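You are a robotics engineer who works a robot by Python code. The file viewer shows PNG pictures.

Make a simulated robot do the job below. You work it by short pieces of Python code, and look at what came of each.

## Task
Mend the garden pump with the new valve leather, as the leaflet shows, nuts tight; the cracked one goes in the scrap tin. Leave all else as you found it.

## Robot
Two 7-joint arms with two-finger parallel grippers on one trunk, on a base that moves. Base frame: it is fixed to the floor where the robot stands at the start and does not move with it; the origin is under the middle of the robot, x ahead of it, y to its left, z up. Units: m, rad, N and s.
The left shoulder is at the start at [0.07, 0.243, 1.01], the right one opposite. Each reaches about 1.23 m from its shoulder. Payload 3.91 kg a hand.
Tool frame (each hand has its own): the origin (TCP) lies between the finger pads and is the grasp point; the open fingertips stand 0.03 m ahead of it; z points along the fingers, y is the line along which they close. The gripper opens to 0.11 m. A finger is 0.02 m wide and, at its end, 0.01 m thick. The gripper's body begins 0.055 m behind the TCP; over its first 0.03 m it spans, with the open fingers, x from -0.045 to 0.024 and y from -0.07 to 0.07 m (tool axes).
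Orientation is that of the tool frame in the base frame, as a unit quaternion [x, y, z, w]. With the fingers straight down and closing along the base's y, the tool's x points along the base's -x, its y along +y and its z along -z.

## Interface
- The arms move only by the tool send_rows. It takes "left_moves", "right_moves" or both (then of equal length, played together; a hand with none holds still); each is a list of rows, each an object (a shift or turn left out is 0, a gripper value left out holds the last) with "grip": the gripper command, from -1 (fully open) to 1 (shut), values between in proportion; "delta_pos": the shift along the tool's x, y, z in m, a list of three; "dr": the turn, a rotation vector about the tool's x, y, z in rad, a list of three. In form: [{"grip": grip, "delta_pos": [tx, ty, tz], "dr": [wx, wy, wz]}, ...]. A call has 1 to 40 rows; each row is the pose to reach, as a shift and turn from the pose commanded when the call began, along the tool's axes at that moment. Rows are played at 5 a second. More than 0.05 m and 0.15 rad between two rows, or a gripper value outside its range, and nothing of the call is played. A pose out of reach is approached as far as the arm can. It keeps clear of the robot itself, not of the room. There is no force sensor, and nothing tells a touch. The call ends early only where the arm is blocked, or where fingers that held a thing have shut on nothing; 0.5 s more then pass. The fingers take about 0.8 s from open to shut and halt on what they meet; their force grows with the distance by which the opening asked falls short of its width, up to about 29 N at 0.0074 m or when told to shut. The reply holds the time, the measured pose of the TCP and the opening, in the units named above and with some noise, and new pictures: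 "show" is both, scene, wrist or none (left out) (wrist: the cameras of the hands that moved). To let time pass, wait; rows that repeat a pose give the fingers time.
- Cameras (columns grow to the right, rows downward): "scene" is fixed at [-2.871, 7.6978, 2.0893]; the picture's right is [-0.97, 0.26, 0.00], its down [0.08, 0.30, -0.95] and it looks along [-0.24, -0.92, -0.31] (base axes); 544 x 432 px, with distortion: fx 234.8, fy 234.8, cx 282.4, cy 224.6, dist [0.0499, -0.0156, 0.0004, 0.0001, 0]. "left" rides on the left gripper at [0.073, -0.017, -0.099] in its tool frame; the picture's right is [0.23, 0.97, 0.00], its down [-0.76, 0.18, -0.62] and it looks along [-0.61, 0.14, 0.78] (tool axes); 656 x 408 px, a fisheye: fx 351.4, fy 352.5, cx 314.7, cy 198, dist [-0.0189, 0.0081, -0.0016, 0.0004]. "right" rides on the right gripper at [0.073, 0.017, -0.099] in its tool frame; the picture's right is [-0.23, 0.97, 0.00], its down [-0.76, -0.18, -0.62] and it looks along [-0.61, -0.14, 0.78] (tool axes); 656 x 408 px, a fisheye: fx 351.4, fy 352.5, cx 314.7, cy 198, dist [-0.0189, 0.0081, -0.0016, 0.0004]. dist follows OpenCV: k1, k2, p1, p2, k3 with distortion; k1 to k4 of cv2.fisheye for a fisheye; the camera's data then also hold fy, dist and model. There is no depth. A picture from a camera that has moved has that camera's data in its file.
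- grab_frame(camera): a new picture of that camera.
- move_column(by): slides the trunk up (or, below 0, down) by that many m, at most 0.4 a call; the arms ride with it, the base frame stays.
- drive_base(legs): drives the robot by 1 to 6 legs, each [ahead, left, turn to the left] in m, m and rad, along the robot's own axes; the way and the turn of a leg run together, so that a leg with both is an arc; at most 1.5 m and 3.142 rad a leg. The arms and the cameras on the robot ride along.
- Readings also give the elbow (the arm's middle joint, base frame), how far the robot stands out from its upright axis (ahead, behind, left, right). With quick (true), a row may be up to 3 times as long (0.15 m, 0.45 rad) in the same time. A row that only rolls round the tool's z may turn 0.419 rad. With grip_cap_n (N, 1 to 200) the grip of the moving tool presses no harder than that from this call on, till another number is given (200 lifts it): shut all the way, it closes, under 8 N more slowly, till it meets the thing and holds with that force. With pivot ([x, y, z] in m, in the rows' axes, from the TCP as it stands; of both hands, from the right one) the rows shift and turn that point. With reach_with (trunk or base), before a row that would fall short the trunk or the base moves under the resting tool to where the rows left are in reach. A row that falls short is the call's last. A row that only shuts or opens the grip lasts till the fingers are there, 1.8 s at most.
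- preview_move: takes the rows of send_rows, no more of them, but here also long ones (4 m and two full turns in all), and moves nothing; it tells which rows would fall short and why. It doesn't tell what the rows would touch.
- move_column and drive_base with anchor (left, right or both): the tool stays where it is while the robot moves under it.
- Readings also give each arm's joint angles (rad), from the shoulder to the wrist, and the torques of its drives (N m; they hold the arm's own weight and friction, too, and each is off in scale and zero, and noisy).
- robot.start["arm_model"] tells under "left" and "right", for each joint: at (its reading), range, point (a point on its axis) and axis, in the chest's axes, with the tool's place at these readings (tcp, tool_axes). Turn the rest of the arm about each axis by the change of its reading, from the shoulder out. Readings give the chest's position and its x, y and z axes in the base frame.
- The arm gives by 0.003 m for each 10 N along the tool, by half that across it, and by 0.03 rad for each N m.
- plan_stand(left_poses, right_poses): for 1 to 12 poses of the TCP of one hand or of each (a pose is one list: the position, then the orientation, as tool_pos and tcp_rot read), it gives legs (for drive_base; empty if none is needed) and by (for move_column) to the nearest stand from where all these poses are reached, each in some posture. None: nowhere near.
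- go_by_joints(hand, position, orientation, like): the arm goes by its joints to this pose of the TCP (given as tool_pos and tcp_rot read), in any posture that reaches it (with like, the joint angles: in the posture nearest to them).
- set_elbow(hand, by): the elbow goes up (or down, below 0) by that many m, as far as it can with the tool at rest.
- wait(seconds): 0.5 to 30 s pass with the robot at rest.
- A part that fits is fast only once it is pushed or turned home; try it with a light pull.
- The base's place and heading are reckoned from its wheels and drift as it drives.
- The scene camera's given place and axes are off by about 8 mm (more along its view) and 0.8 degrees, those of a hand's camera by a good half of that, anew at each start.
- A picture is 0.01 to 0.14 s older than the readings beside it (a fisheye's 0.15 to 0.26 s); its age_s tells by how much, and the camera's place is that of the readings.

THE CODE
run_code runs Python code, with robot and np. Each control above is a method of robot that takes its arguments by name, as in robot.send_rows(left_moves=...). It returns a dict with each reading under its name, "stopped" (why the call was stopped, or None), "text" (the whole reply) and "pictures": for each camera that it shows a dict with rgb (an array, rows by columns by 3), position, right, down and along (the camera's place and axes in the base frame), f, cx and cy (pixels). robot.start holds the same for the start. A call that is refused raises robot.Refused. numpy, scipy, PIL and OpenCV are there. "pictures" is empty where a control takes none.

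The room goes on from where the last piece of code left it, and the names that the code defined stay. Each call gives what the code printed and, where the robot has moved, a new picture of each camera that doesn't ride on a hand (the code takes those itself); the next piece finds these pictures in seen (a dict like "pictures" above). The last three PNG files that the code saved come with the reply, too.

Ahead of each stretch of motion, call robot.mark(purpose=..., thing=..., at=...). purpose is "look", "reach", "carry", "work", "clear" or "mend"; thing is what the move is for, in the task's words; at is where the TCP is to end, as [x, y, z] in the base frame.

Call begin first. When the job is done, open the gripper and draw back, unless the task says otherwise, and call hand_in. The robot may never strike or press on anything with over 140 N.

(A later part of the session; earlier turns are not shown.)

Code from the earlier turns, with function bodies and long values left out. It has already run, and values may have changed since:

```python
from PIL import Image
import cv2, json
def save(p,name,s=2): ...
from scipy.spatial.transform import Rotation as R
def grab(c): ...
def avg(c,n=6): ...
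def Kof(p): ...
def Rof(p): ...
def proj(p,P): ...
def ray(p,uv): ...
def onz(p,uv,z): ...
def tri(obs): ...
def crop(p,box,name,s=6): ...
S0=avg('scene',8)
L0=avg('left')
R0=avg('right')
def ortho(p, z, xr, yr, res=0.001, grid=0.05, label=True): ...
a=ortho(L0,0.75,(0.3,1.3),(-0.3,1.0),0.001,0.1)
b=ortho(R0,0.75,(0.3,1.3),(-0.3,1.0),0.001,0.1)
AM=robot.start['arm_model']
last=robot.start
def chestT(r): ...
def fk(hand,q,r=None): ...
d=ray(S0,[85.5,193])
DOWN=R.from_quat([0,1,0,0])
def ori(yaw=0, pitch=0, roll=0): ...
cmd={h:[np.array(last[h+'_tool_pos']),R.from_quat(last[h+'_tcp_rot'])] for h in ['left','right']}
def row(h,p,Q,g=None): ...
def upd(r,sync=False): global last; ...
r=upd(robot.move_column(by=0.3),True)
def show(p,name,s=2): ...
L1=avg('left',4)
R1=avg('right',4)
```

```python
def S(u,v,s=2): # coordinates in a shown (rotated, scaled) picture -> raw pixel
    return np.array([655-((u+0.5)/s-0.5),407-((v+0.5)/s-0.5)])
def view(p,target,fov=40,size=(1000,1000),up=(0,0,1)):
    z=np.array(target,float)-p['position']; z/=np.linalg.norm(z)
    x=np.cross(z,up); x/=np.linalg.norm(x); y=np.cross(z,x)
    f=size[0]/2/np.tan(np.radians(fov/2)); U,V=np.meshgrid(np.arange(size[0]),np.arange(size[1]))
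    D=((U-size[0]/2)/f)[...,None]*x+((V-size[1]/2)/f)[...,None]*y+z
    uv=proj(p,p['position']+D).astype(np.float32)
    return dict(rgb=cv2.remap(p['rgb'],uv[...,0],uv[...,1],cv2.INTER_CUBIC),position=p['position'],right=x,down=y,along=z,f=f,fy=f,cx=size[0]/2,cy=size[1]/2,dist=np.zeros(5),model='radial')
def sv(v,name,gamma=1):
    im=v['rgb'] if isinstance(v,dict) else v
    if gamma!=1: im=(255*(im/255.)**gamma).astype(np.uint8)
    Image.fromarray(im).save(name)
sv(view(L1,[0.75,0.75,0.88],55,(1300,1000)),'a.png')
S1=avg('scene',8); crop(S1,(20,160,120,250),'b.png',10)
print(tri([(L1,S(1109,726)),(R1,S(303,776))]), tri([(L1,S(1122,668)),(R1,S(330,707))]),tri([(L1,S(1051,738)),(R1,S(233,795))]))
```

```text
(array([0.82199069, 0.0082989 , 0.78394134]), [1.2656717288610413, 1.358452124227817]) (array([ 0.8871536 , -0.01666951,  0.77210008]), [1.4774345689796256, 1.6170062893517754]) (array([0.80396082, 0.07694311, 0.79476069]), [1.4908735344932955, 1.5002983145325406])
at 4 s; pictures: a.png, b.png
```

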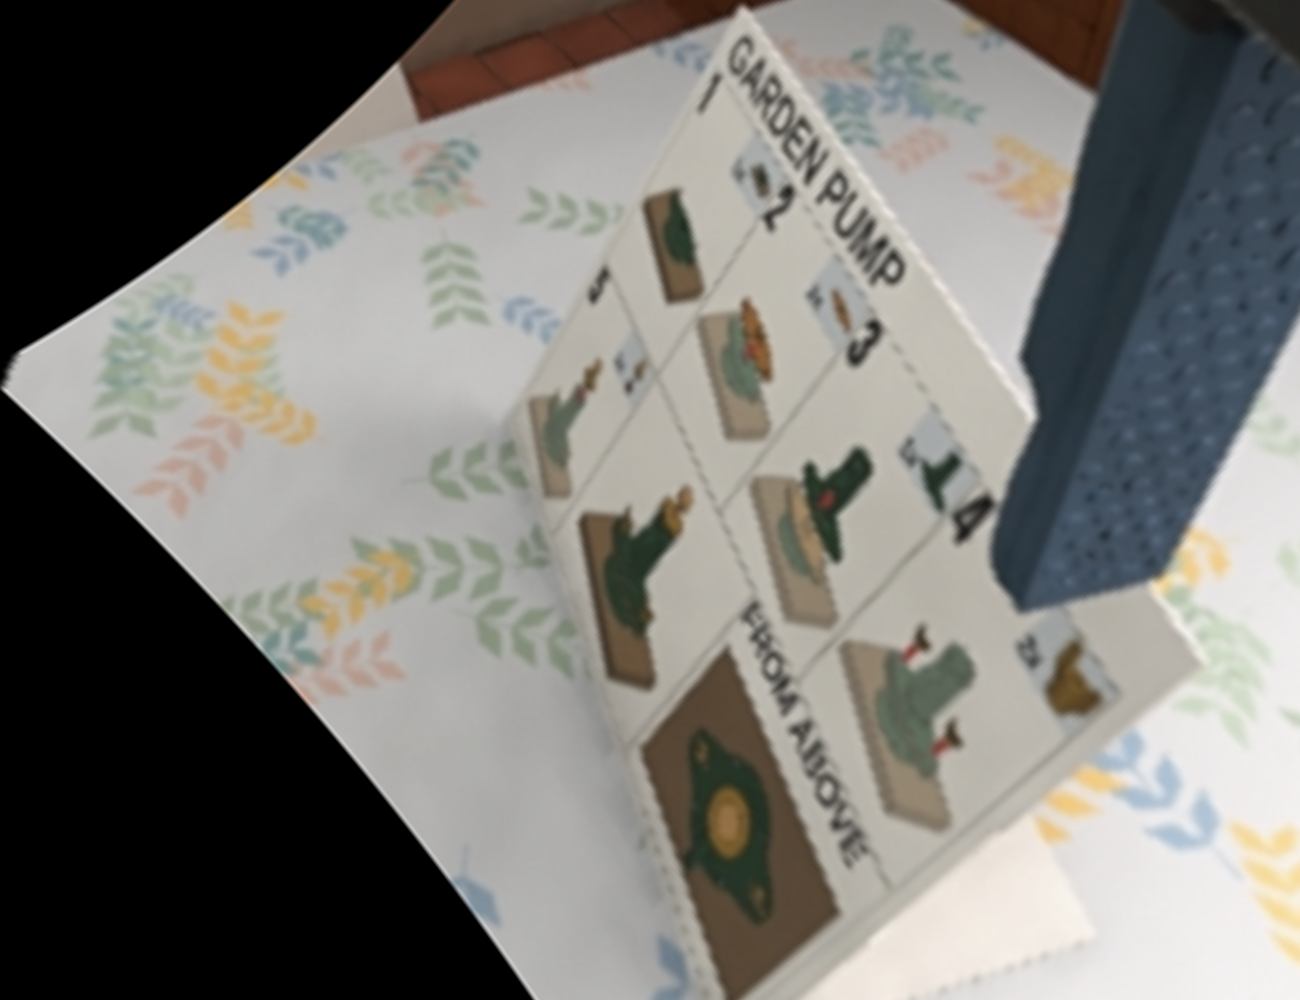

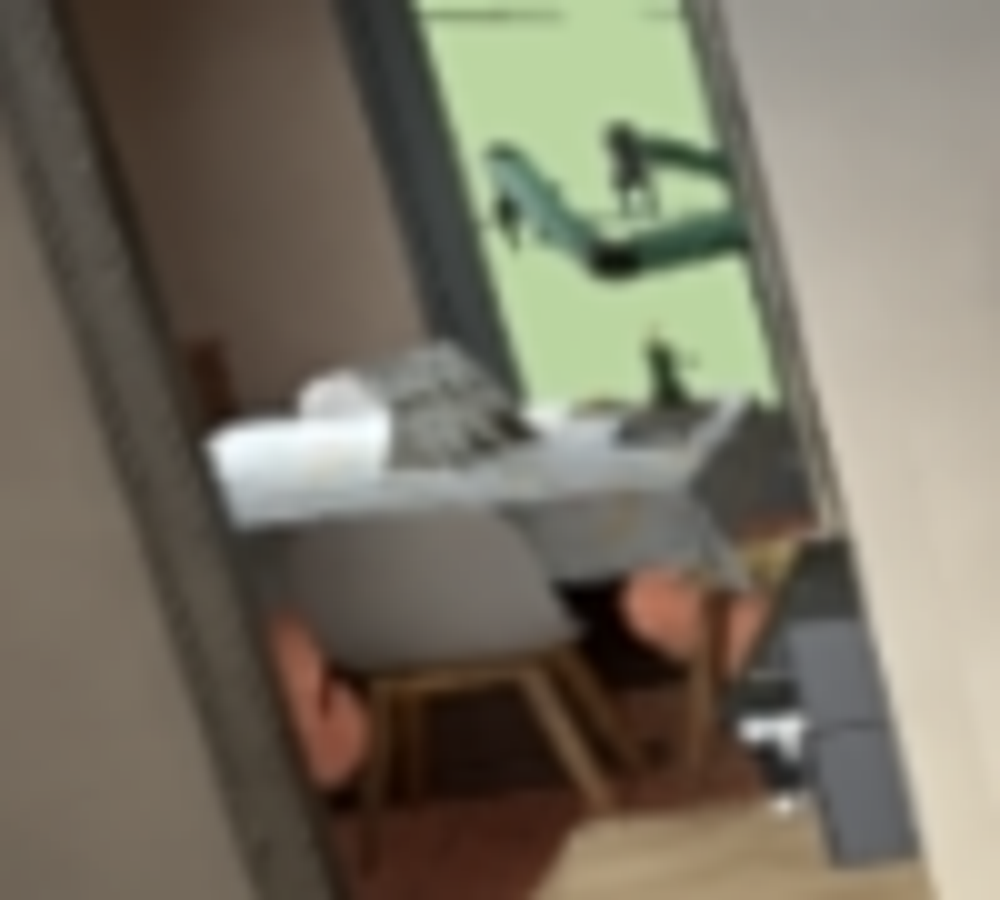

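```python
from scipy.spatial.transform import Slerp
from scipy.ndimage import gaussian_filter1d
grip={'left':-1.0,'right':-1.0}
def G(w): return float(np.clip(1-2*w/0.11,-1,1))
def path(h,wps,v=0.035,w=0.12,blend=0.0,start=None,ease=True,nmin=1):
    """wps: list of (p,Q[,grip]); returns list of (p,Q,grip) rows; blend = corner rounding in rows"""
    p0,Q0=(start or cmd[h])[:2]; g0=grip[h] if start is None or len(start)<3 else start[2]
    P=[np.array(p0,float)];Qs=[Q0];Gs=[g0];T=[0]
    for wp in wps:
        p=np.array(wp[0],float) if wp[0] is not None else P[-1]; Q=wp[1] if wp[1] is not None else Qs[-1]
        g=wp[2] if len(wp)>2 and wp[2] is not None else Gs[-1]
        vv=wp[3] if len(wp)>3 else v
        T.append(T[-1]+max(np.linalg.norm(p-P[-1])/vv,(Qs[-1].inv()*Q).magnitude()/w,1e-3)); P.append(p);Qs.append(Q);Gs.append(g)
    T=np.array(T);P=np.array(P); dt=0.02; pad=3*blend
    ts=np.arange(-pad,T[-1]+pad+dt,dt); tc=np.clip(ts,0,T[-1])
    PP=np.stack([np.interp(tc,T,P[:,i]) for i in range(3)],-1); GG=np.interp(tc,T,Gs)
    QQ=Slerp(T,R.concatenate(Qs))(tc).as_quat()
    for i in range(1,len(QQ)):
        if QQ[i]@QQ[i-1]<0: QQ[i]*=-1
    if blend>0:
        PP=gaussian_filter1d(PP,blend/dt,axis=0,mode='nearest');QQ=gaussian_filter1d(QQ,blend/dt,axis=0,mode='nearest')
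    a=-1.0*blend; b=T[-1]+1.5*blend
    n=max(nmin,int(np.ceil(b-a-1e-6))); out=[]
    for k in range(1,n+1):
        t=a+(b-a)*k/n
        q=np.array([np.interp(t,ts,QQ[:,j]) for j in range(4)])
        out.append((np.array([np.interp(t,ts,PP[:,j]) for j in range(3)]),R.from_quat(q/np.linalg.norm(q)),float(np.interp(t,ts,GG))))
    out[-1]=(P[-1],Qs[-1],Gs[-1]); return out
def _kw(left,right):
    kw={}; n=max(len(left or []),len(right or []))
    for h,l in (('left',left),('right',right)):
        if l: kw[h+'_moves']=[row(h,*x) for x in list(l)+[l[-1]]*(n-len(l))]
    return kw
def prev(left=None,right=None): 
    r=robot.preview_move(**_kw(left,right)); print(r['text']); return r
def ypr(Q):
    e=(Q*DOWN.inv()).as_euler('ZYX',degrees=True); return np.array([e[0],-e[1],e[2]])
def state(h,r=None):
    r=r or last; p=np.array(r[h+'_tool_pos']);Q=R.from_quat(r[h+'_tcp_rot'])
    print(h,'t',r['t'],'pos',p,'err mm',np.round((p-cmd[h][0])*1000,1),'ypr',np.round(ypr(Q),1),'roterr deg',np.round(np.degrees((Q*cmd[h][1].inv()).as_rotvec()),2),'w',r[h+'_width'])
    print('   q',r[h+'_joint angles'],'tq',r[h+'_joint torques'],'elbow',r[h+'_elbow'],'chest z',r['chest position'][2])
log=[]
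def play(left=None,right=None,quiet=False,**k):
    r=robot.send_rows(**_kw(left,right),**k); upd(r); log.append(r)
    for h,l in (('left',left),('right',right)):
        if l:
            cmd[h]=[np.array(l[-1][0]),l[-1][1]]; grip[h]=l[-1][2]
            if not quiet: state(h)
    extra=[x for x in r['text'].split('\n') if x.split(':')[0] not in robot.start]
    if extra: print('EXTRA',extra)
    return r
np.set_printoptions(precision=4,suppress=True,linewidth=160)
pl=path('left',[([0.54,0.44,1.15],ori(-85))],blend=1)
pr=path('right',[([0.46,-0.22,1.12],ori(25))],blend=1,nmin=len(pl))
print(len(pl),len(pr)); prev(pl,pr)
```

```text
15 15
right hand would fall short: row 15 (row 15: joint 4 at its end (1 is at the shoulder); short by 0.007 m and 0.0 rad; the last pose is in reach with the trunk moved by -0.1 m; with reach_with the robot looks for a place from which the rows are in reach)
at 4 s; pictures: scene
```

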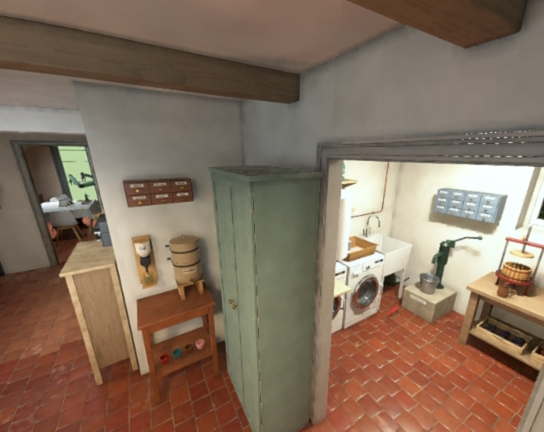

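```python
EX={}
for h,p in (('left',L1),('right',R1)):
    sg=-1 if h=='left' else 1
    Qm=R.from_quat(last[h+'_tcp_rot'])
    EX[h]=(Qm.inv().apply(p['position']-np.array(last[h+'_tool_pos'])),Qm.inv().as_matrix()@Rof(p)); print(EX[h])
def simcam(h,p,Q):
    c=dict(L1 if h=='left' else R1); M=Q.as_matrix()@EX[h][1]
    c['position']=np.array(p)+Q.apply(EX[h][0]); c['right'],c['down'],c['along']=M.T; return c
pts=[[0.58,0.05,0.76],[0.58,0.05,1.0]]
print(proj(simcam('left',[0.56,0.44,1.15],ori(-90)),pts+[[0.55,0.35,0.76]]))
print(proj(simcam('right',[0.5,-0.22,1.1],ori(28,0,22)),pts))
pl=path('left',[([0.56,0.44,1.17],ori(-90))],blend=1)
pr=path('right',[([0.5,-0.2,1.1],ori(28,0,22))],blend=1,nmin=len(pl))
r=prev(pl,pr)
if 'short' not in r['text']:
    robot.mark(purpose='look',thing='garden pump',at=[0.56,0.44,1.17])
    play(pl,pr)
    L2=avg('left',4);R2=avg('right',4); show(L2,'a.png'); show(R2,'b.png')
```

```text
(array([ 0.0742, -0.0175, -0.0977]), array([[ 0.2263, -0.7601, -0.6091],
       [ 0.9741,  0.1755,  0.1429],
       [-0.0017, -0.6256,  0.7801]]))
(array([ 0.0729,  0.0177, -0.0982]), array([[-0.228 , -0.7617, -0.6064],
       [ 0.9737, -0.1782, -0.1423],
       [ 0.0003, -0.6229,  0.7823]]))
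[[278.4567 226.4829]
 [267.5208 338.3583]
 [293.3237  73.0097]]
[[379.2831 130.691 ]
 [486.6681 213.2924]]
every row is in reach
left t 8.7 pos [0.5578 0.4372 1.1729] err mm [-2.2 -2.8  2.9] ypr [-89.9  -0.2   0.2] roterr deg [ 0.16 -0.16  0.08] w 0.1101
   q [1.246, 1.414, -1.075, 2.285, 1.623, -1.735, -0.707] tq [16.09, 17.79, 19.95, -1.5, -0.33, -0.1, -0.13] elbow [0.1861, 0.773, 1.2888] chest z 1.311
right t 8.7 pos [ 0.4992 -0.2014  1.1007] err mm [-0.8 -1.4  0.7] ypr [28.   0.2 21.8] roterr deg [-0.07 -0.28  0.  ] w 0.1103
   q [1.086, 1.159, -1.103, 2.41, -1.408, 1.452, -2.433] tq [27.93, 11.63, 15.85, 2.43, 0.31, 0.2, -0.13] elbow [0.2945, -0.7238, 1.2119] chest z 1.311
EXTRA ["left joints allow a turn about the tool's z of: [2.094, -3.665]", "right joints allow a turn about the tool's z of: [5.411, -0.524]"]
at 9 s; pictures: scene, a.png, b.png
```

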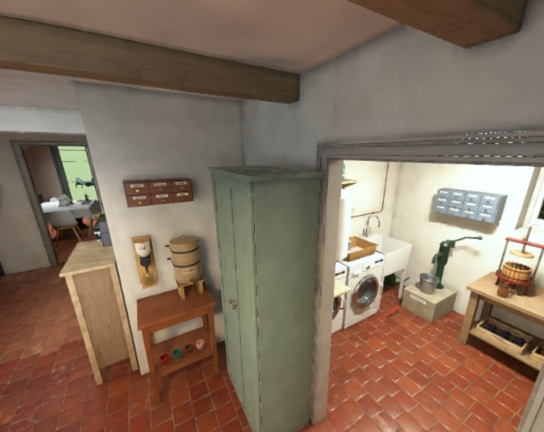

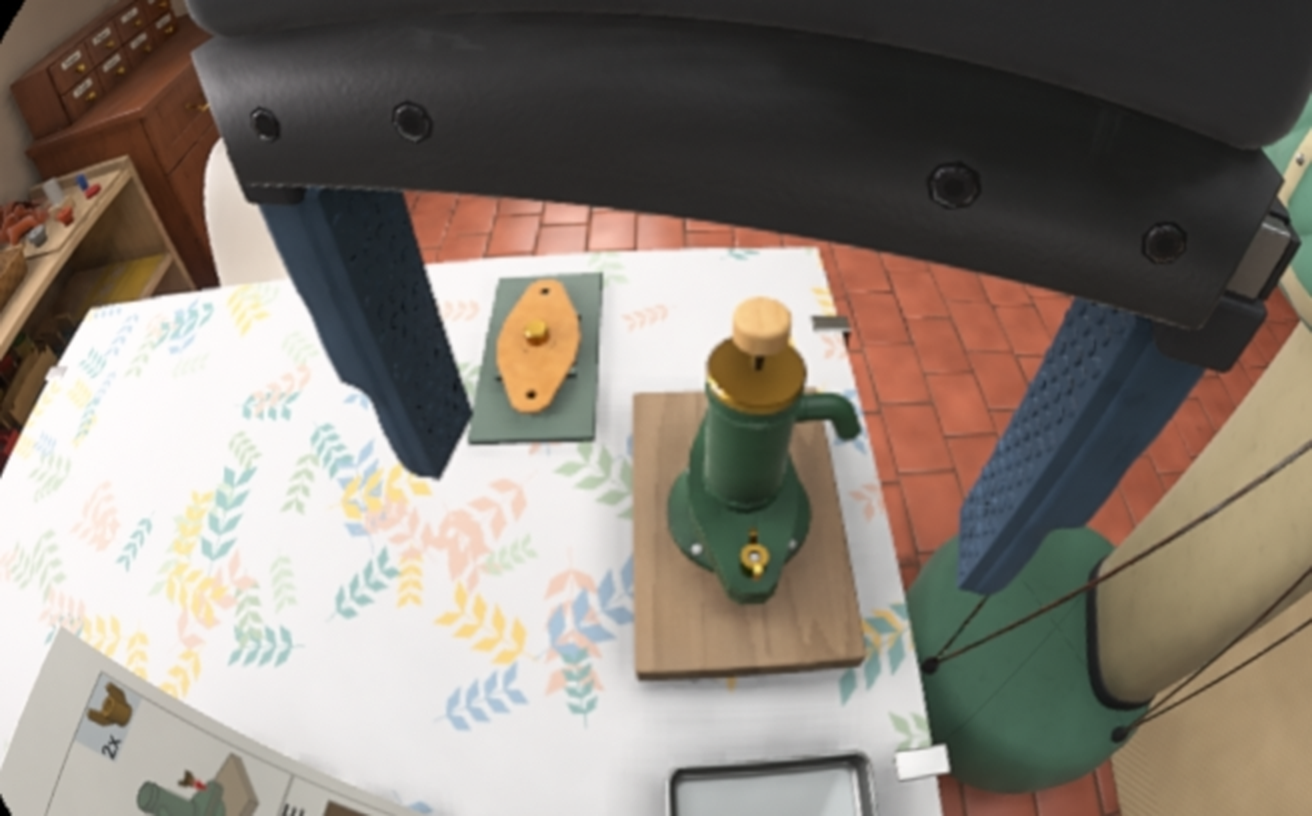

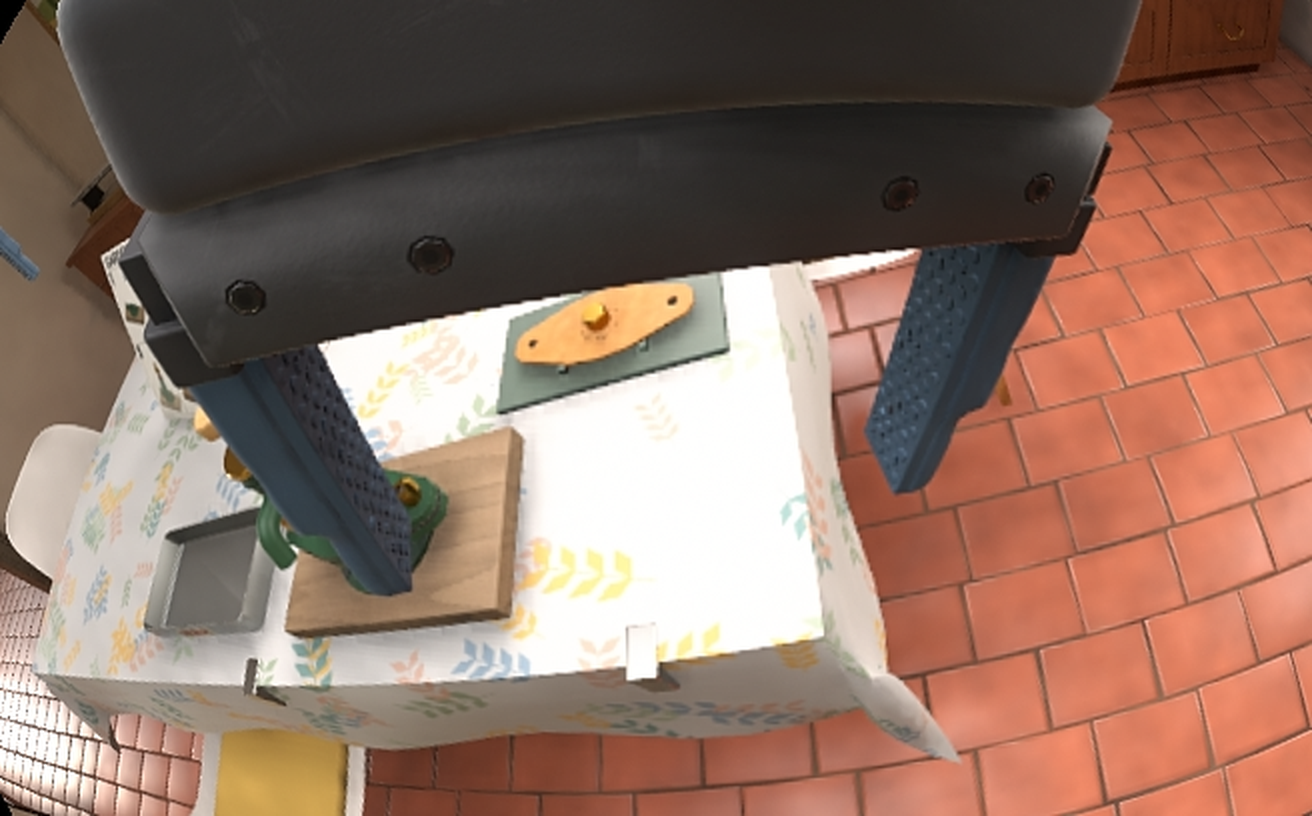

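```python
def zoom(p,box,name,s=6,gamma=1,ticks=True):
    # box in shown(2x, rotated) coordinates; draws ticks in shown coords
    im=p['rgb'][::-1,::-1]
    if gamma!=1: im=(255*(im/255.)**gamma).astype(np.uint8)
    x0,y0,x1,y1=[int(v/2) for v in box]
    im=cv2.resize(im[y0:y1,x0:x1],None,fx=s,fy=s,interpolation=cv2.INTER_CUBIC)
    if ticks:
        st=20 if s>=5 else 50
        for u in range(int(np.ceil(2*x0/st)*st),2*x1,st):
            c=int(round((u+0.5-2*x0)*s/2-0.5)); cv2.line(im,(c,0),(c,8),(255,0,0),1); cv2.putText(im,str(u),(c-12,20),0,0.4,(255,0,0),1)
        for v in range(int(np.ceil(2*y0/st)*st),2*y1,st):
            c=int(round((v+0.5-2*y0)*s/2-0.5)); cv2.line(im,(0,c),(8,c),(255,0,0),1); cv2.putText(im,str(v),(10,c+4),0,0.4,(255,0,0),1)
    if name: Image.fromarray(im).save(name)
    return im
zoom(L2,(620,280,900,700),'a.png',7,0.75)
zoom(R2,(120,380,560,680),'b.png',6,0.9)
for n,a,b in [('leather hole R',(545,291),(672,301)),('leather hole L',(531,395),(532,344)),('knob',(536,330),(595,314)),('board far R',(634,393),(511,427)),('board near L',(864,655),(286,630)),('table corner',(818,248),(823,636)),('tray near L',(592,440),(499,411)),('tray near R',(603,274),(726,350)),('spout tip',(850,432),(286,561))]:
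    print(n,tri([(L2,S(*a)),(R2,S(*b))]))
sv(ortho(L2,0.765,(0.35,1.0),(-0.25,0.7),0.00075,0.05),'c.png')
```

```text
leather hole R (array([0.8057, 0.0081, 0.7895]), [0.5397052495585091, 0.6661896820124097])
leather hole L (array([0.7686, 0.1438, 0.7876]), [0.3270512775170755, 0.3251535946938144])
knob (array([0.7883, 0.0745, 0.7998]), [0.41424386401170427, 0.4618905467715826])
board far R (array([0.6758, 0.1249, 0.7936]), [0.011694226527763413, 0.01234165554508019])
board near L (array([0.4517, 0.3229, 0.7915]), [0.6969217278770392, 0.514438978381114])
table corner (array([ 0.5382, -0.1562,  0.7723]), [1.3299497946907906, 2.4732169020711487])
tray near L (array([0.7047, 0.1674, 0.771 ]), [0.40009488738232163, 0.3877583778175977])
tray near R (array([ 0.7605, -0.0462,  0.776 ]), [0.2569251264546708, 0.35281485602891116])
spout tip (array([0.497 , 0.207 , 0.8951]), [1.6441991371034734, 1.4677741157366693])
at 9 s; pictures: a.png, b.png, c.png
```

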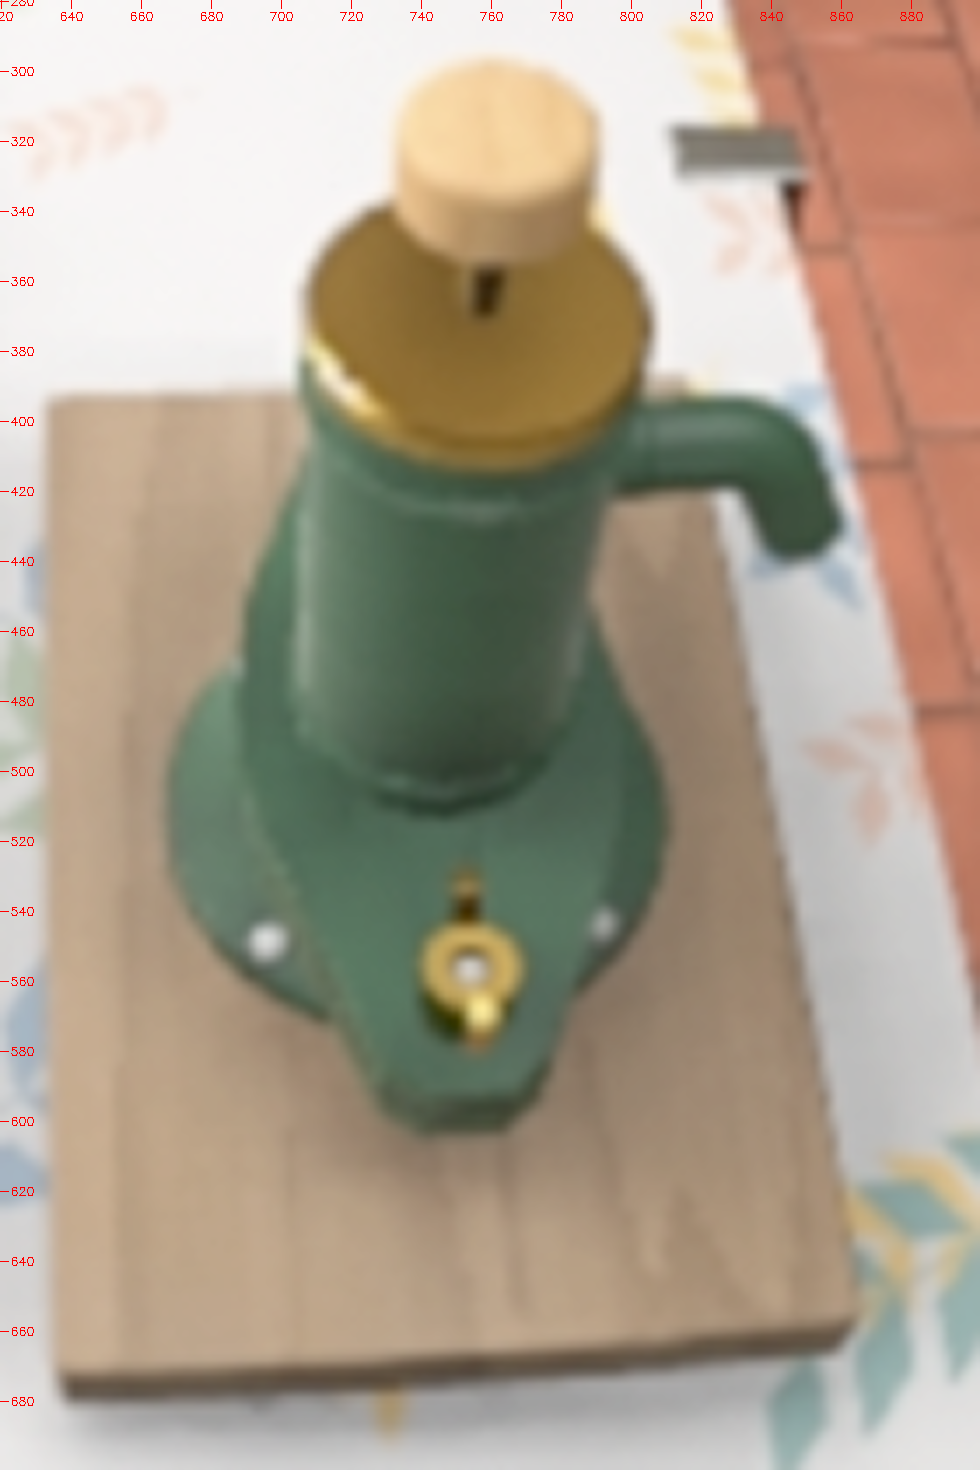

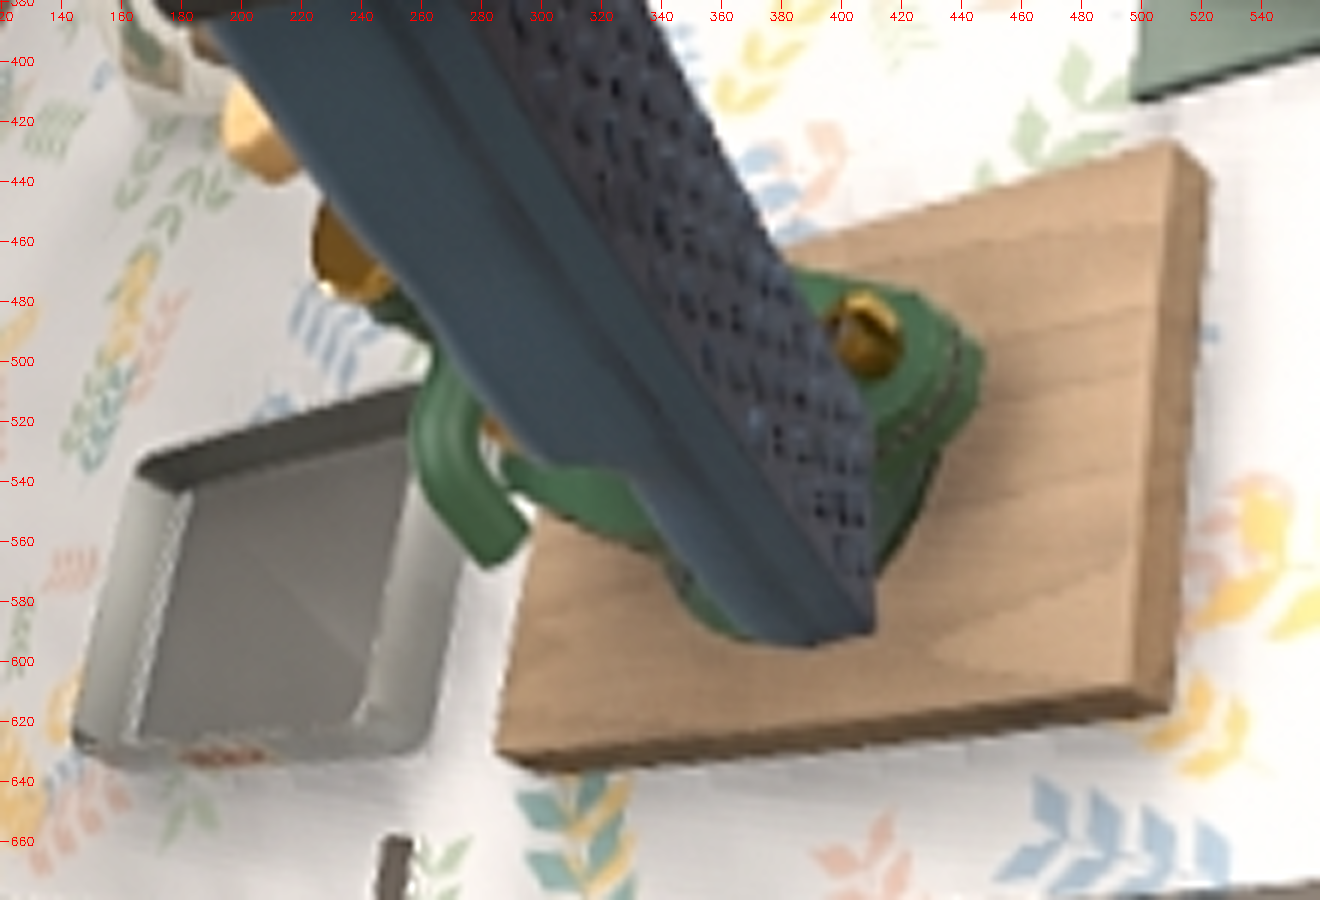

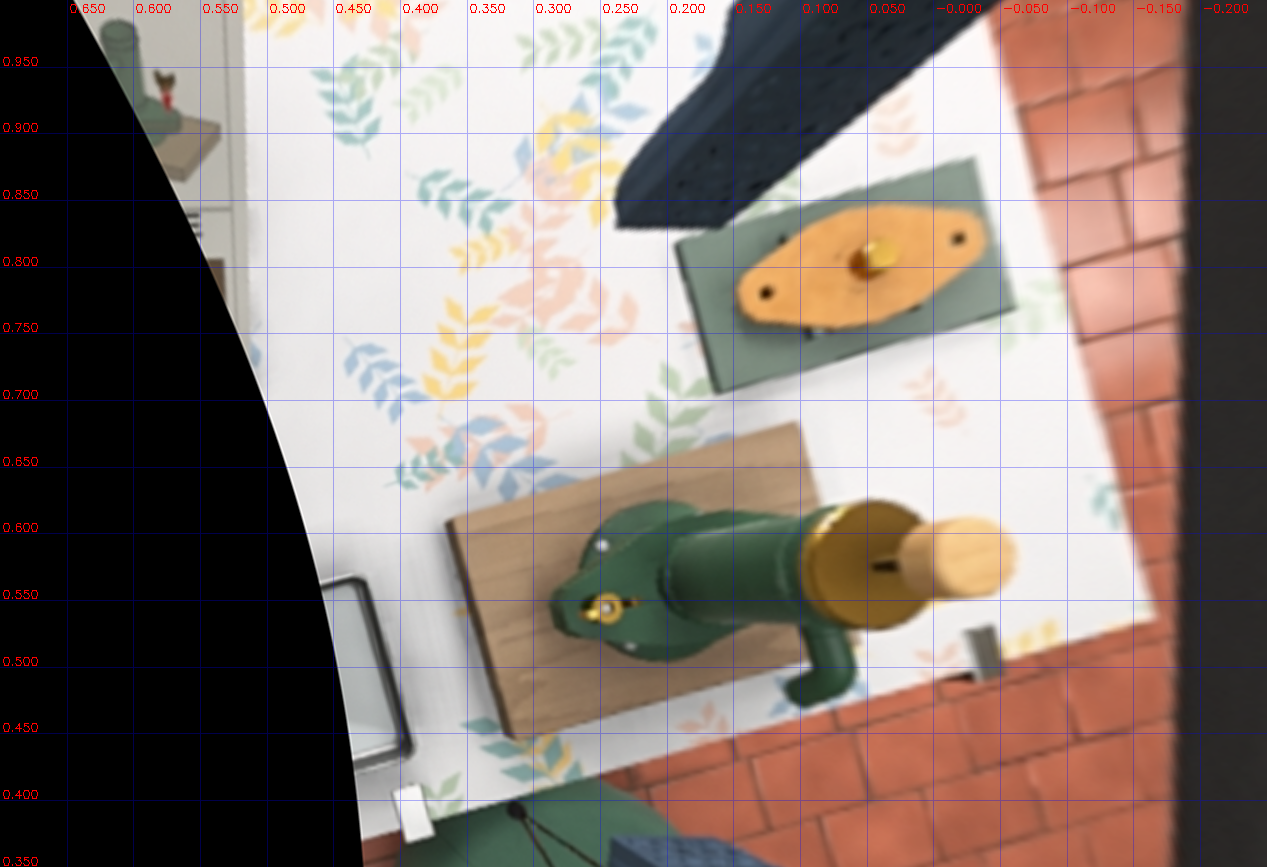

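```python
from scipy.optimize import least_squares
from scipy.sparse import lil_matrix
def mkmask(h):
    m=np.full((816,1312),255,np.uint8)
    if h=='left': poly=[(170,0),(180,60),(240,215),(330,390),(400,490),(450,495),(490,420),(425,205),(1050,310),(945,510),(945,605),(1010,605),(1095,540),(1215,385),(1260,385),(1312,260),(1312,0)]
    else: poly=[(45,0),(110,270),(165,400),(205,400),(295,550),(375,610),(425,605),(425,515),(340,355),(905,265),(850,435),(885,505),(930,500),(1000,420),(1065,265),(1100,265),(1160,0)]
    cv2.fillPoly(m,[np.array(poly)],0); return np.ascontiguousarray(m[::2,::2][::-1,::-1])
MASK={h:mkmask(h) for h in ['left','right']}
V={}
def addview(n,p,h): p=dict(p); p['hand']=h; p['name']=n; V[n]=p; return p
for n,p,h in [('L0',L0,'left'),('L1',L1,'left'),('L2',L2,'left'),('R0',R0,'right'),('R1',R1,'right'),('R2',R2,'right')]: addview(n,p,h)
CAL={'left':np.zeros(6),'right':np.zeros(6)}; VC={}; TZ=0.768
def cor(p,cal=None,vc=None):
    c=(CAL if cal is None else cal)[p['hand']]; d=VC.get(p.get('name'),np.zeros(6)) if vc is None else vc
    M=Rof(p); q=dict(p); q['position']=p['position']+M@c[:3]+d[:3]
    M=R.from_rotvec(d[3:]).as_matrix()@M@R.from_rotvec(c[3:]).as_matrix(); q['right'],q['down'],q['along']=M.T; return q
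def C(n): return cor(V[n])
XR=(0.3,1.5);YR=(-0.2,1.3);RES=0.001
xs=np.arange(XR[1],XR[0],-RES); ys=np.arange(YR[1],YR[0],-RES); GX,GY=np.meshgrid(xs,ys,indexing='ij')
A0=np.radians(15.2); ex=np.array([np.cos(A0),np.sin(A0),0]); ey=np.array([-np.sin(A0),np.cos(A0),0]); ez=np.array([0,0,1.])
def boxpts(c,hx,hy,z0,z1,ex=ex,ey=ey): return np.array([np.array([c[0],c[1],z])+a*hx*ex+b*hy*ey for a in np.linspace(-1,1,5) for b in np.linspace(-1,1,5) for z in (z0,z1)])
OCC=[boxpts((0.564,0.224),0.09,0.14,0.76,0.80),boxpts((0.55,0.224),0.07,0.1,0.76,0.87),boxpts((0.55,0.224),0.065,0.04,0.76,1.0),boxpts((0.79,0.075),0.075,0.125,0.76,0.80),boxpts((0.8,0.78),0.12,0.28,0.76,1.08,np.array([1,0,0]),np.array([0,1,0])),boxpts((0.475,0.51),0.08,0.12,0.76,0.81)]
def tabimg(n):
    p=C(n); m=p.get('mask',MASK[p['hand']]).copy()
    for o in OCC:
        c=(o-p['position'])@p['along']/np.linalg.norm(o-p['position'],axis=1)
        if (c>-0.2).sum()>2: cv2.fillConvexPoly(m,cv2.convexHull(proj(p,o[c>-0.2]).astype(np.int32)),0)
    m[:3]=0;m[-3:]=0;m[:,:3]=0;m[:,-3:]=0
    P=np.stack([GX,GY,np.full_like(GX,TZ)],-1); uv=proj(p,P).astype(np.float32)
    im=cv2.remap(p['rgb'],uv[...,0],uv[...,1],cv2.INTER_CUBIC).astype(np.float32); mm=cv2.remap(m,uv[...,0],uv[...,1],cv2.INTER_NEAREST)>0
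    rel=P-np.array([0.538,-0.16,0]); mm&=(rel@ex>0.015)&(rel@ey>0.015)&(rel@ex<0.9)&(np.linalg.norm(P-p['position'],axis=-1)<0.85)
    im=np.log(im.clip(10,255)); w=mm.astype(np.float32)
    lo=cv2.GaussianBlur(im*w[...,None],(0,0),10)/np.maximum(cv2.GaussianBlur(w,(0,0),10),1e-3)[...,None]
    return cv2.GaussianBlur((im-lo)*w[...,None],(0,0),1.0),mm
def matchpair(a,b,TI,hw=22,sr=22,step=25):
    (ia,ma),(ib,mb)=TI[a],TI[b]; k=np.ones((2*hw+1,2*hw+1),np.uint8)
    ea=cv2.erode(ma.astype(np.uint8),k); eb=cv2.erode(mb.astype(np.uint8),k); out=[]
    for i in range(hw+sr,ia.shape[0]-hw-sr,step):
        for j in range(hw+sr,ia.shape[1]-hw-sr,step):
            if not(ea[i,j] and eb[i,j]): continue
            t=ia[i-hw:i+hw+1,j-hw:j+hw+1]
            if t[8:-8,8:-8].std()<0.035: continue
            s=cv2.matchTemplate(ib[i-hw-sr:i+hw+sr+1,j-hw-sr:j+hw+sr+1],t,cv2.TM_CCOEFF_NORMED); _,mx,_,(u,v)=cv2.minMaxLoc(s)
            if mx<0.8 or min(u,v)<1 or max(u,v)>2*sr-1: continue
            du=0.5*(s[v,u-1]-s[v,u+1])/(s[v,u-1]-2*mx+s[v,u+1]); dv=0.5*(s[v-1,u]-s[v+1,u])/(s[v-1,u]-2*mx+s[v+1,u])
            Pa=[xs[i],ys[j],TZ]; Pb=[xs[i]-(v+dv-sr)*RES,ys[j]-(u+du-sr)*RES,TZ]
            out.append(np.r_[proj(C(a),Pa),proj(C(b),Pb)])
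    return np.array(out)
TI={n:tabimg(n) for n in V}; MT={}
import itertools
for a,b in itertools.combinations(V,2):
    m=matchpair(a,b,TI)
    if len(m): 
        MT[a,b]=m; d=(onz(C(b),m[:,2:],TZ)-onz(C(a),m[:,:2],TZ))[:,:2]*1000; print(a,b,len(m),np.median(d,0),d.std(0))
```

```text
L0 L1 41 [7.7906 0.7985] [1.3094 1.0895]
L0 L2 45 [-4.2287 -2.1368] [1.424  0.9198]
L0 R2 6 [-6.028  -0.3964] [0.342  0.9857]
L1 L2 77 [-11.4222  -2.8894] [0.5335 0.1799]
L1 R1 9 [1.6347 0.5007] [0.7132 0.7942]
L1 R2 4 [-12.022   -1.0356] [0.1715 0.1914]
L2 R2 6 [-0.7785  2.1742] [0.05   0.1809]
R0 R1 2 [13.2283 14.2982] [1.3535 0.0982]
at 9 s; pictures: none, as the robot has not moved
```

```python
print(last['text'])
PL=np.array([TZ,0,0.])
def onplane(p,uv,pl):
    d=ray(p,uv); n=np.array([-pl[1],-pl[2],1]); o=np.array([0.6,0.2,pl[0]])
    t=((o-p['position'])@n)/(d@n); return p['position']+d*t[...,None]
PTS={'holeR':[('L1',S(1109,726)),('R1',S(303,776)),('L2',S(545,291)),('R2',S(672,301)),('R0',np.array([1237,160])/2-0.25)],
     'holeL':[('L0',np.array([133,190])/2-0.25),('L1',S(976,757)),('L2',S(531,395)),('R2',S(532,344))],
     'b1':[('L2',S(633,393)),('R2',S(511,427))],'b2':[('L2',S(865,655)),('R2',S(285,630))]}
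def BA(sp=0.0004,sr=0.0012,tilt=0.01,verbose=True):
    global CAL,VC,PL
    names=list(V)
    def unpack(x): return {'left':x[:6],'right':x[6:12]},x[12:15],{n:x[15+6*i:21+6*i] for i,n in enumerate(names)}
    def res(x,rep=False):
        cal,pl,vc=unpack(x); c={n:cor(V[n],cal,vc[n]) for n in names}; out=[]
        for (a,b),m in MT.items():
            d=(onplane(c[a],m[:,:2],pl)-onplane(c[b],m[:,2:],pl))[:,:2]; out.append(d.ravel()/0.0004)
            if rep: print(a,b,len(m),np.round(np.median(d,0)*1000,2),np.round(d.std(0)*1000,2))
        for k,o in PTS.items():
            X,e=tri([(c[n],uv) for n,uv in o]); out+= [(proj(c[n],X)-uv)/0.4 for n,uv in o]
            if rep: print(k,X,np.round(e,2))
        for h in cal: out+=[cal[h][:3]/0.003,cal[h][3:]/0.007]
        for n in names: out+=[vc[n][:3]/sp,vc[n][3:]/sr]
        out.append(pl[1:]/tilt)
        return np.concatenate(out)
    x0=np.r_[CAL['left'],CAL['right'],PL,np.concatenate([VC.get(n,np.zeros(6)) for n in names])]
    s=least_squares(res,x0,loss='soft_l1',f_scale=2,x_scale=0.001); CAL,PL,VC=unpack(s.x)
    if verbose: res(s.x,True)
    print('cost',s.cost,'CAL',{h:np.round(CAL[h]*1000,1) for h in CAL},'PL',PL)
    for n in names: print(n,np.round(VC[n]*1000,1))
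    return s
s=BA()
print(np.sqrt(np.diag(np.linalg.inv(s.jac.T@s.jac)))[:15]*1000)
```

```text
t: 8.7
left_tool_pos: [0.5578, 0.4372, 1.1729]
left_tcp_rot: [0.707, 0.708, 0.002, 0.0]
left_width: 0.1101
left_joint angles: [1.246, 1.414, -1.075, 2.285, 1.623, -1.735, -0.707]
left_joint torques: [16.09, 17.79, 19.95, -1.5, -0.33, -0.1, -0.13]
left_elbow: [0.1861, 0.773, 1.2888]
right_tool_pos: [0.4992, -0.2014, 1.1007]
right_tcp_rot: [-0.238, 0.953, 0.184, -0.044]
right_width: 0.1103
right_joint angles: [1.086, 1.159, -1.103, 2.41, -1.408, 1.452, -2.433]
right_joint torques: [27.93, 11.63, 15.85, 2.43, 0.31, 0.2, -0.13]
right_elbow: [0.2945, -0.7238, 1.2119]
left joints allow a turn about the tool's z of: [2.094, -3.665]
right joints allow a turn about the tool's z of: [5.411, -0.524]
trunk travel left (down, up): [-0.755, 0.185]
robot x, y, heading: [0.0033, -0.001, -0.001]
stands out: [0.627, 0.269, 0.874, 0.796]
chest position: [0.0221, 0.0149, 1.311]
chest axes: [[0.9999, -0.0002, -0.0168], [0.0, 0.9999, -0.0113], [0.0168, 0.0113, 0.9998]]
L0 L1 41 [-0.01 -0.  ] [0.13 0.16]
L0 L2 45 [-0. -0.] [0.16 0.17]
L0 R2 6 [-0.05 -0.04] [0.21 0.13]
L1 L2 77 [-0.01  0.  ] [0.12 0.13]
L1 R1 9 [-0.    0.01] [0.17 0.2 ]
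L1 R2 4 [0.02 0.12] [0.06 0.14]
L2 R2 6 [-0.15  0.03] [0.13 0.12]
R0 R1 2 [-0.1   0.07] [0.3  0.09]
holeR [0.8193 0.0059 0.7721] [0.25 0.36 0.28 0.44 0.15]
holeL [0.7786 0.1447 0.7727] [0.43 0.36 0.22 0.15]
b1 [0.6837 0.1256 0.7791] [0.29 0.3 ]
b2 [0.4515 0.3245 0.7803] [0. 0.]
cost 40.97912121895392 CAL {'left': array([  3.8,  -3.3,   1.3,   6.8,   5.1, -10.6]), 'right': array([-7. ,  1. , -6.5,  2.8, -7.5, -4.6])} PL [ 0.7541 -0.0014  0.0051]
L0 [ 0.5  0.1  0.1  0.3 -0.9 -0.2]
L1 [-0.5 -0.  -0.   0.3  1.4  1.2]
L2 [ 0.   0.1 -0.1 -0.2  0.7 -0.6]
R0 [ 0.1 -0.1  0.1  0.1 -0.6 -0.9]
R1 [-0.1  0.1 -0.1 -0.6  1.4  0.7]
R2 [ 0.1 -0.1  0.1  0.5 -0.3 -0. ]
[0.483  1.5977 1.8576 1.128  1.7155 1.9705 2.0766 2.1924 1.9079 2.0017 2.6993 1.8907 2.5929 1.9426 1.951 ]
at 9 s; pictures: none, as the robot has not moved
```

```python
def nomex(h):
    sg=-1 if h=='left' else 1
    al=np.array([-0.6078,-sg*0.1426,0.7812]); ri=np.array([-sg*0.2284,0.9736,0]); al/=np.linalg.norm(al); ri-=al*(ri@al); ri/=np.linalg.norm(ri)
    return np.array([0.0733,sg*0.0172,-0.0987]),np.array([ri,np.cross(al,ri),al]).T
for h,p in (('left',L2),('right',R2)):
    Qm=R.from_quat(last[h+'_tcp_rot'])
    print(Qm.inv().apply(p['position']-np.array(last[h+'_tool_pos'])),'\n',Qm.inv().as_matrix()@Rof(p))
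for h,p in (('left',L0),('right',R0)):
    Qm=R.from_quat(robot.start[h+'_tcp_rot'])
    print(Qm.inv().apply(p['position']-np.array(robot.start[h+'_tool_pos'])),'\n',Qm.inv().as_matrix()@Rof(p))
print([grab('left')['position'] for _ in range(4)])
EX={h:nomex(h) for h in EX}
def toolof(p):
    M=Rof(p)@EX[p['hand']][1].T; return p['position']-M@EX[p['hand']][0],R.from_matrix(M)
def U(uv): return (np.array([655,407])-np.asarray(uv)+0.5)*2-0.5
def zo(p,box,name,s=6,gamma=1,curves=(),pts=()):
    im=zoom(p,box,None,s,gamma); x0,y0=[2*int(v/2) for v in box[:2]]
    f=lambda P:((U(proj(p,np.array(P)))+0.5-[x0,y0])*s/2-0.5)
    cols=[(255,0,0),(0,255,255),(255,0,255),(0,0,255),(255,255,0)]
    for i,c in enumerate(curves): cv2.polylines(im,[(f(c)*16).astype(np.int32)],False,cols[i%5],1,cv2.LINE_AA,4)
    for P in pts: cv2.drawMarker(im,tuple(int(round(v)) for v in f(P)),(255,0,0),cv2.MARKER_CROSS,9,1)
    if name: Image.fromarray(im).save(name)
    return im
tips=[[a*0.01,b*0.055,z] for a in (-1,1) for b in (-1,1) for z in (0.03,0.015,0)]
ims=[]
for n,boxes in (('L1',[(330,330,510,510),(920,450,1100,630)]),('R1',[(280,450,460,630),(820,340,1000,520)])):
    t,Q=toolof(V[n]); ims.append(np.hstack([zo(C(n),b,None,7,0.6,pts=t+Q.apply(tips)) for b in boxes]))
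sv(np.vstack(ims),'a.png')
```

```text
[ 0.0733 -0.0174 -0.0951] 
 [[ 0.2285 -0.761  -0.6073]
 [ 0.9736  0.1785  0.1426]
 [-0.0001 -0.6238  0.7816]]
[ 0.0728  0.0171 -0.097 ] 
 [[-0.2283 -0.7611 -0.6071]
 [ 0.9736 -0.179  -0.1417]
 [-0.0008 -0.6234  0.7819]]
[ 0.0741 -0.018  -0.0963] 
 [[ 0.2276 -0.7606 -0.608 ]
 [ 0.9738  0.1763  0.144 ]
 [-0.0023 -0.6248  0.7808]]
[ 0.0738  0.0168 -0.098 ] 
 [[-0.2255 -0.7609 -0.6085]
 [ 0.9742 -0.1765 -0.1404]
 [-0.0006 -0.6245  0.7811]]
[array([0.54  , 0.5102, 1.2682]), array([0.54  , 0.5102, 1.2682]), array([0.54  , 0.5102, 1.2682]), array([0.54  , 0.5102, 1.2682])]
at 9 s; pictures: a.png
```

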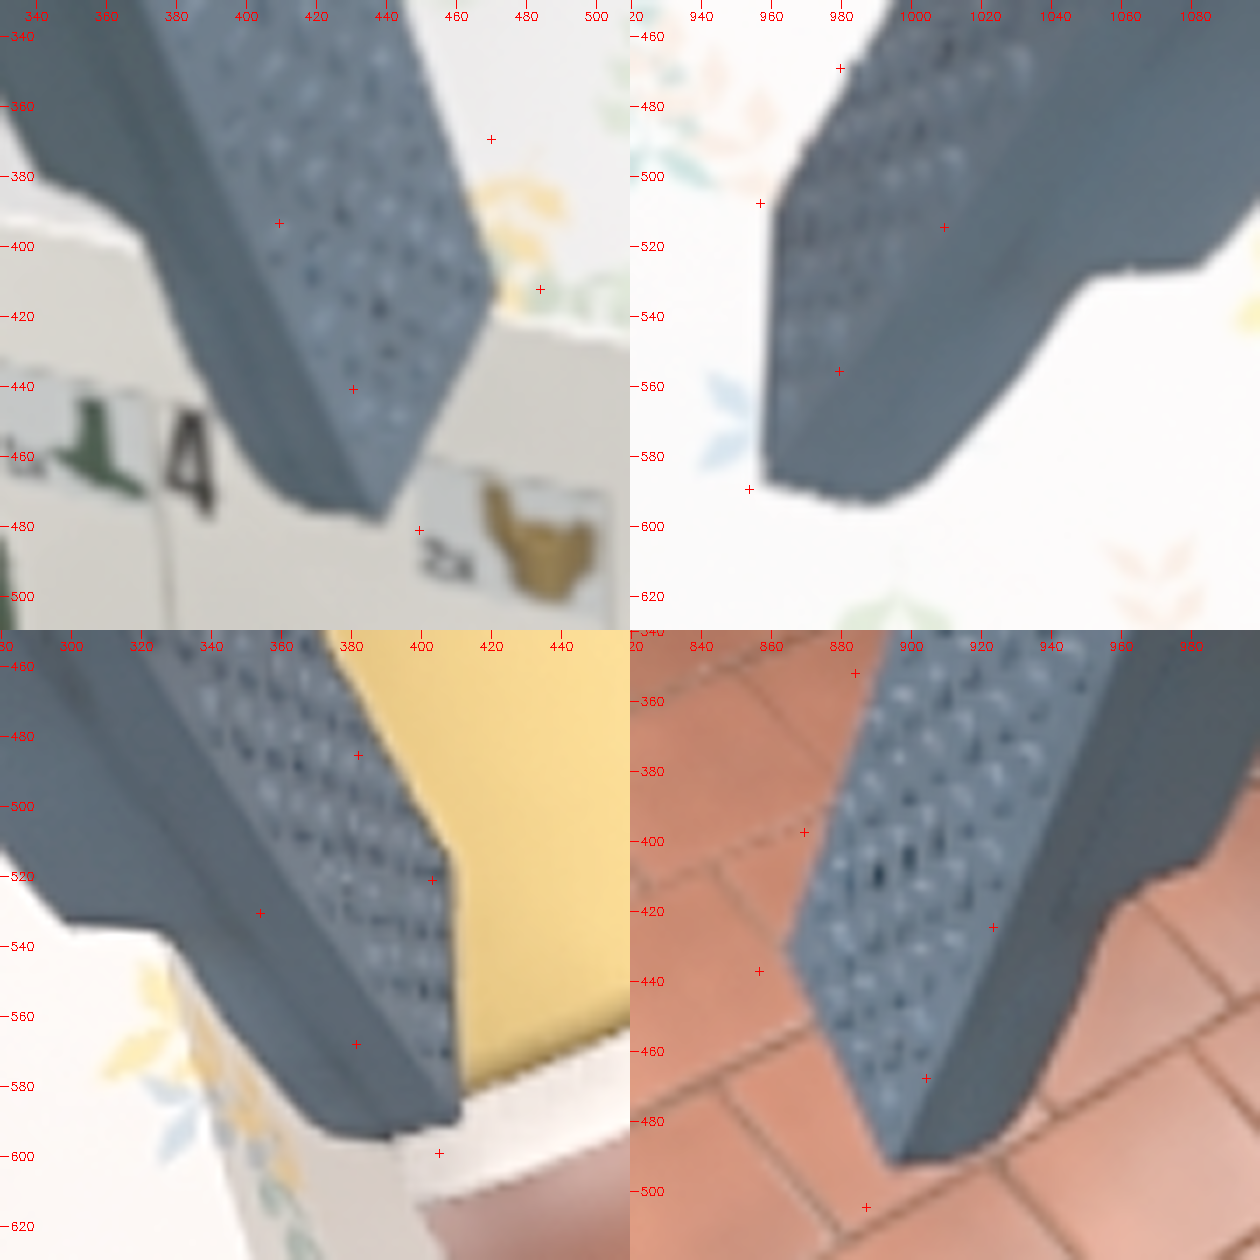

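```python
FT={'left':[(0.1101,1,-1,S(471.5,412)),(0.1101,1,1,S(438.5,479)),(0.1101,-1,-1,S(961,509)),(0.1101,-1,1,S(957.5,588))],
    'right':[(0.1103,1,-1,S(408.5,512)),(0.1103,1,1,S(411.5,590)),(0.1103,-1,-1,S(863,431)),(0.1103,-1,1,S(894.5,493))]}
FP=np.zeros(3)
def toolcam(h,cal=None):
    c=dict(L1 if h=='left' else R1); c['position']=EX[h][0]; c['right'],c['down'],c['along']=EX[h][1].T; c['hand']=h
    return cor(c,cal,np.zeros(6))
def BA(sp=0.0004,sr=0.0012,tilt=0.004,verbose=True):
    global CAL,VC,PL,FP,TZ
    names=list(V)
    def unpack(x): return {'left':x[:6],'right':x[6:12]},x[12:15],x[15:18],{n:x[18+6*i:24+6*i] for i,n in enumerate(names)}
    def res(x,rep=False):
        cal,pl,fp,vc=unpack(x); c={n:cor(V[n],cal,vc[n]) for n in names}; out=[]
        for (a,b),m in MT.items():
            d=(onplane(c[a],m[:,:2],pl)-onplane(c[b],m[:,2:],pl))[:,:2]; out.append(d.ravel()/0.0004)
            if rep>1: print(a,b,len(m),np.round(np.median(d,0)*1000,2),np.round(d.std(0)*1000,2))
        for k,o in PTS.items():
            X,e=tri([(c[n],uv) for n,uv in o]); out+= [(proj(c[n],X)-uv)/0.4 for n,uv in o]
            if rep: print(k,X,np.round(e,2))
        for h in cal:
            out+=[cal[h][:3]/0.003,cal[h][3:]/0.007]; tc=toolcam(h,cal)
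            e=np.array([proj(tc,[sx*(0.01+fp[0]),sy*(w/2+fp[1]),0.03+fp[2]])-uv for w,sy,sx,uv in FT[h]]); out.append(e.ravel()/0.5)
            if rep: print(h,'fingers',np.round(e.ravel(),1))
        out.append(fp/[0.0005,0.0007,0.0005])
        for n in names: out+=[vc[n][:3]/sp,vc[n][3:]/sr]
        out.append(pl[1:]/tilt)
        return np.concatenate(out)
    x0=np.r_[CAL['left'],CAL['right'],PL,FP,np.concatenate([VC.get(n,np.zeros(6)) for n in names])]
    s=least_squares(res,x0,loss='soft_l1',f_scale=2,x_scale=0.001,max_nfev=12); CAL,PL,FP,VC=unpack(s.x); TZ=PL[0]
    if verbose: res(s.x,verbose)
    print('cost',s.cost,'CAL',{h:np.round(CAL[h]*1000,1) for h in CAL},'PL',PL,'FP',FP*1000)
    if verbose:
        for n in names: print(n,np.round(VC[n]*1000,1))
    print('sd',np.sqrt(np.diag(np.linalg.inv(s.jac.T@s.jac)))[:18]*1000)
    return s
s=BA(verbose=2)
zb=tri([(C(n),uv) for n,uv in PTS['b1']])[0][2]
cs=[onz(C('L2'),S(633,393),zb),onz(C('L2'),S(636,673),zb),onz(C('L2'),S(865,655),zb),onz(C('R2'),S(496,607),zb)]; print(np.array(cs)); PC=np.mean(cs,0); print(PC)
def onaxis(p,uv,c):
    d=ray(p,uv); t=((np.array(c[:2])-p['position'][:2])@d[:2])/(d[:2]@d[:2]); return p['position']+t*d
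for n,uv in [('knob top',(761,317)),('cap top',(757,368)),('barrel foot',(745,478))]: print(n,onaxis(C('L2'),S(*uv),PC))
print('nutL',onaxis(C('L2'),S(754.5,556),PC+0.072*ey)); print('nutR',onaxis(C('R2'),S(406,487),PC-0.072*ey))
```

```text
L0 L1 41 [-0.02 -0.  ] [0.14 0.16]
L0 L2 45 [ 0.01 -0.  ] [0.15 0.17]
L0 R2 6 [-0.04 -0.04] [0.25 0.14]
L1 L2 77 [-0.01  0.01] [0.12 0.13]
L1 R1 9 [ 0.01 -0.03] [0.18 0.17]
L1 R2 4 [0.07 0.11] [0.06 0.14]
L2 R2 6 [-0.18  0.03] [0.17 0.12]
R0 R1 2 [-0.15  0.07] [0.35 0.04]
holeR [0.8179 0.0053 0.772 ] [0.32 0.25 0.28 0.21 0.28]
holeL [0.7778 0.1439 0.7718] [0.42 0.35 0.25 0.09]
b1 [0.6827 0.1251 0.7783] [0.33 0.34]
b2 [0.4508 0.3242 0.779 ] [0.23 0.17]
left fingers [-0.8  0.3 -0.1  0.1  0.5  0.2 -0.1 -0.4]
right fingers [ 0.  -1.4  0.3  0.4 -0.5  0.7  0.2 -0.2]
cost 54.639997519690795 CAL {'left': array([ 3.4, -4.4,  2.5,  6. ,  2.8, -9. ]), 'right': array([ -4.3,  -1.4,  -9.5,   0.6, -14.2,  -4.6])} PL [ 0.7531 -0.0009  0.0024] FP [-0.2703  1.0992  0.0298]
L0 [ 0.2  0.1  0.2 -0.3 -0.5  0.1]
L1 [-0.9 -0.1 -0.   0.4  2.   1.4]
L2 [ 0.4  0.1 -0.1 -0.4 -0.  -0.3]
R0 [ 0.2 -0.3  0.  -0.5 -1.1 -1.8]
R1 [-0.2  0.  -0.1 -0.3  1.6  0.8]
R2 [ 0.   0.1  0.   0.8 -0.1  0.2]
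sd [0.2428 0.3724 0.8802 1.0994 1.3222 1.173  0.2907 0.4393 0.9941 1.6265 1.476  1.1473 0.9812 1.6674 1.4987 0.1179 0.3338 0.4894]
[[0.6833 0.1248 0.7783]
 [0.6106 0.373  0.7783]
 [0.4511 0.324  0.7783]
 [0.5234 0.0778 0.7783]]
[0.5671 0.2249 0.7783]
knob top [0.5677 0.225  0.9919]
cap top [0.5666 0.2249 0.9495]
barrel foot [0.5653 0.2248 0.8294]
nutL [0.5464 0.2944 0.844 ]
nutR [0.5897 0.1541 0.8404]
at 9 s; pictures: none, as the robot has not moved
```

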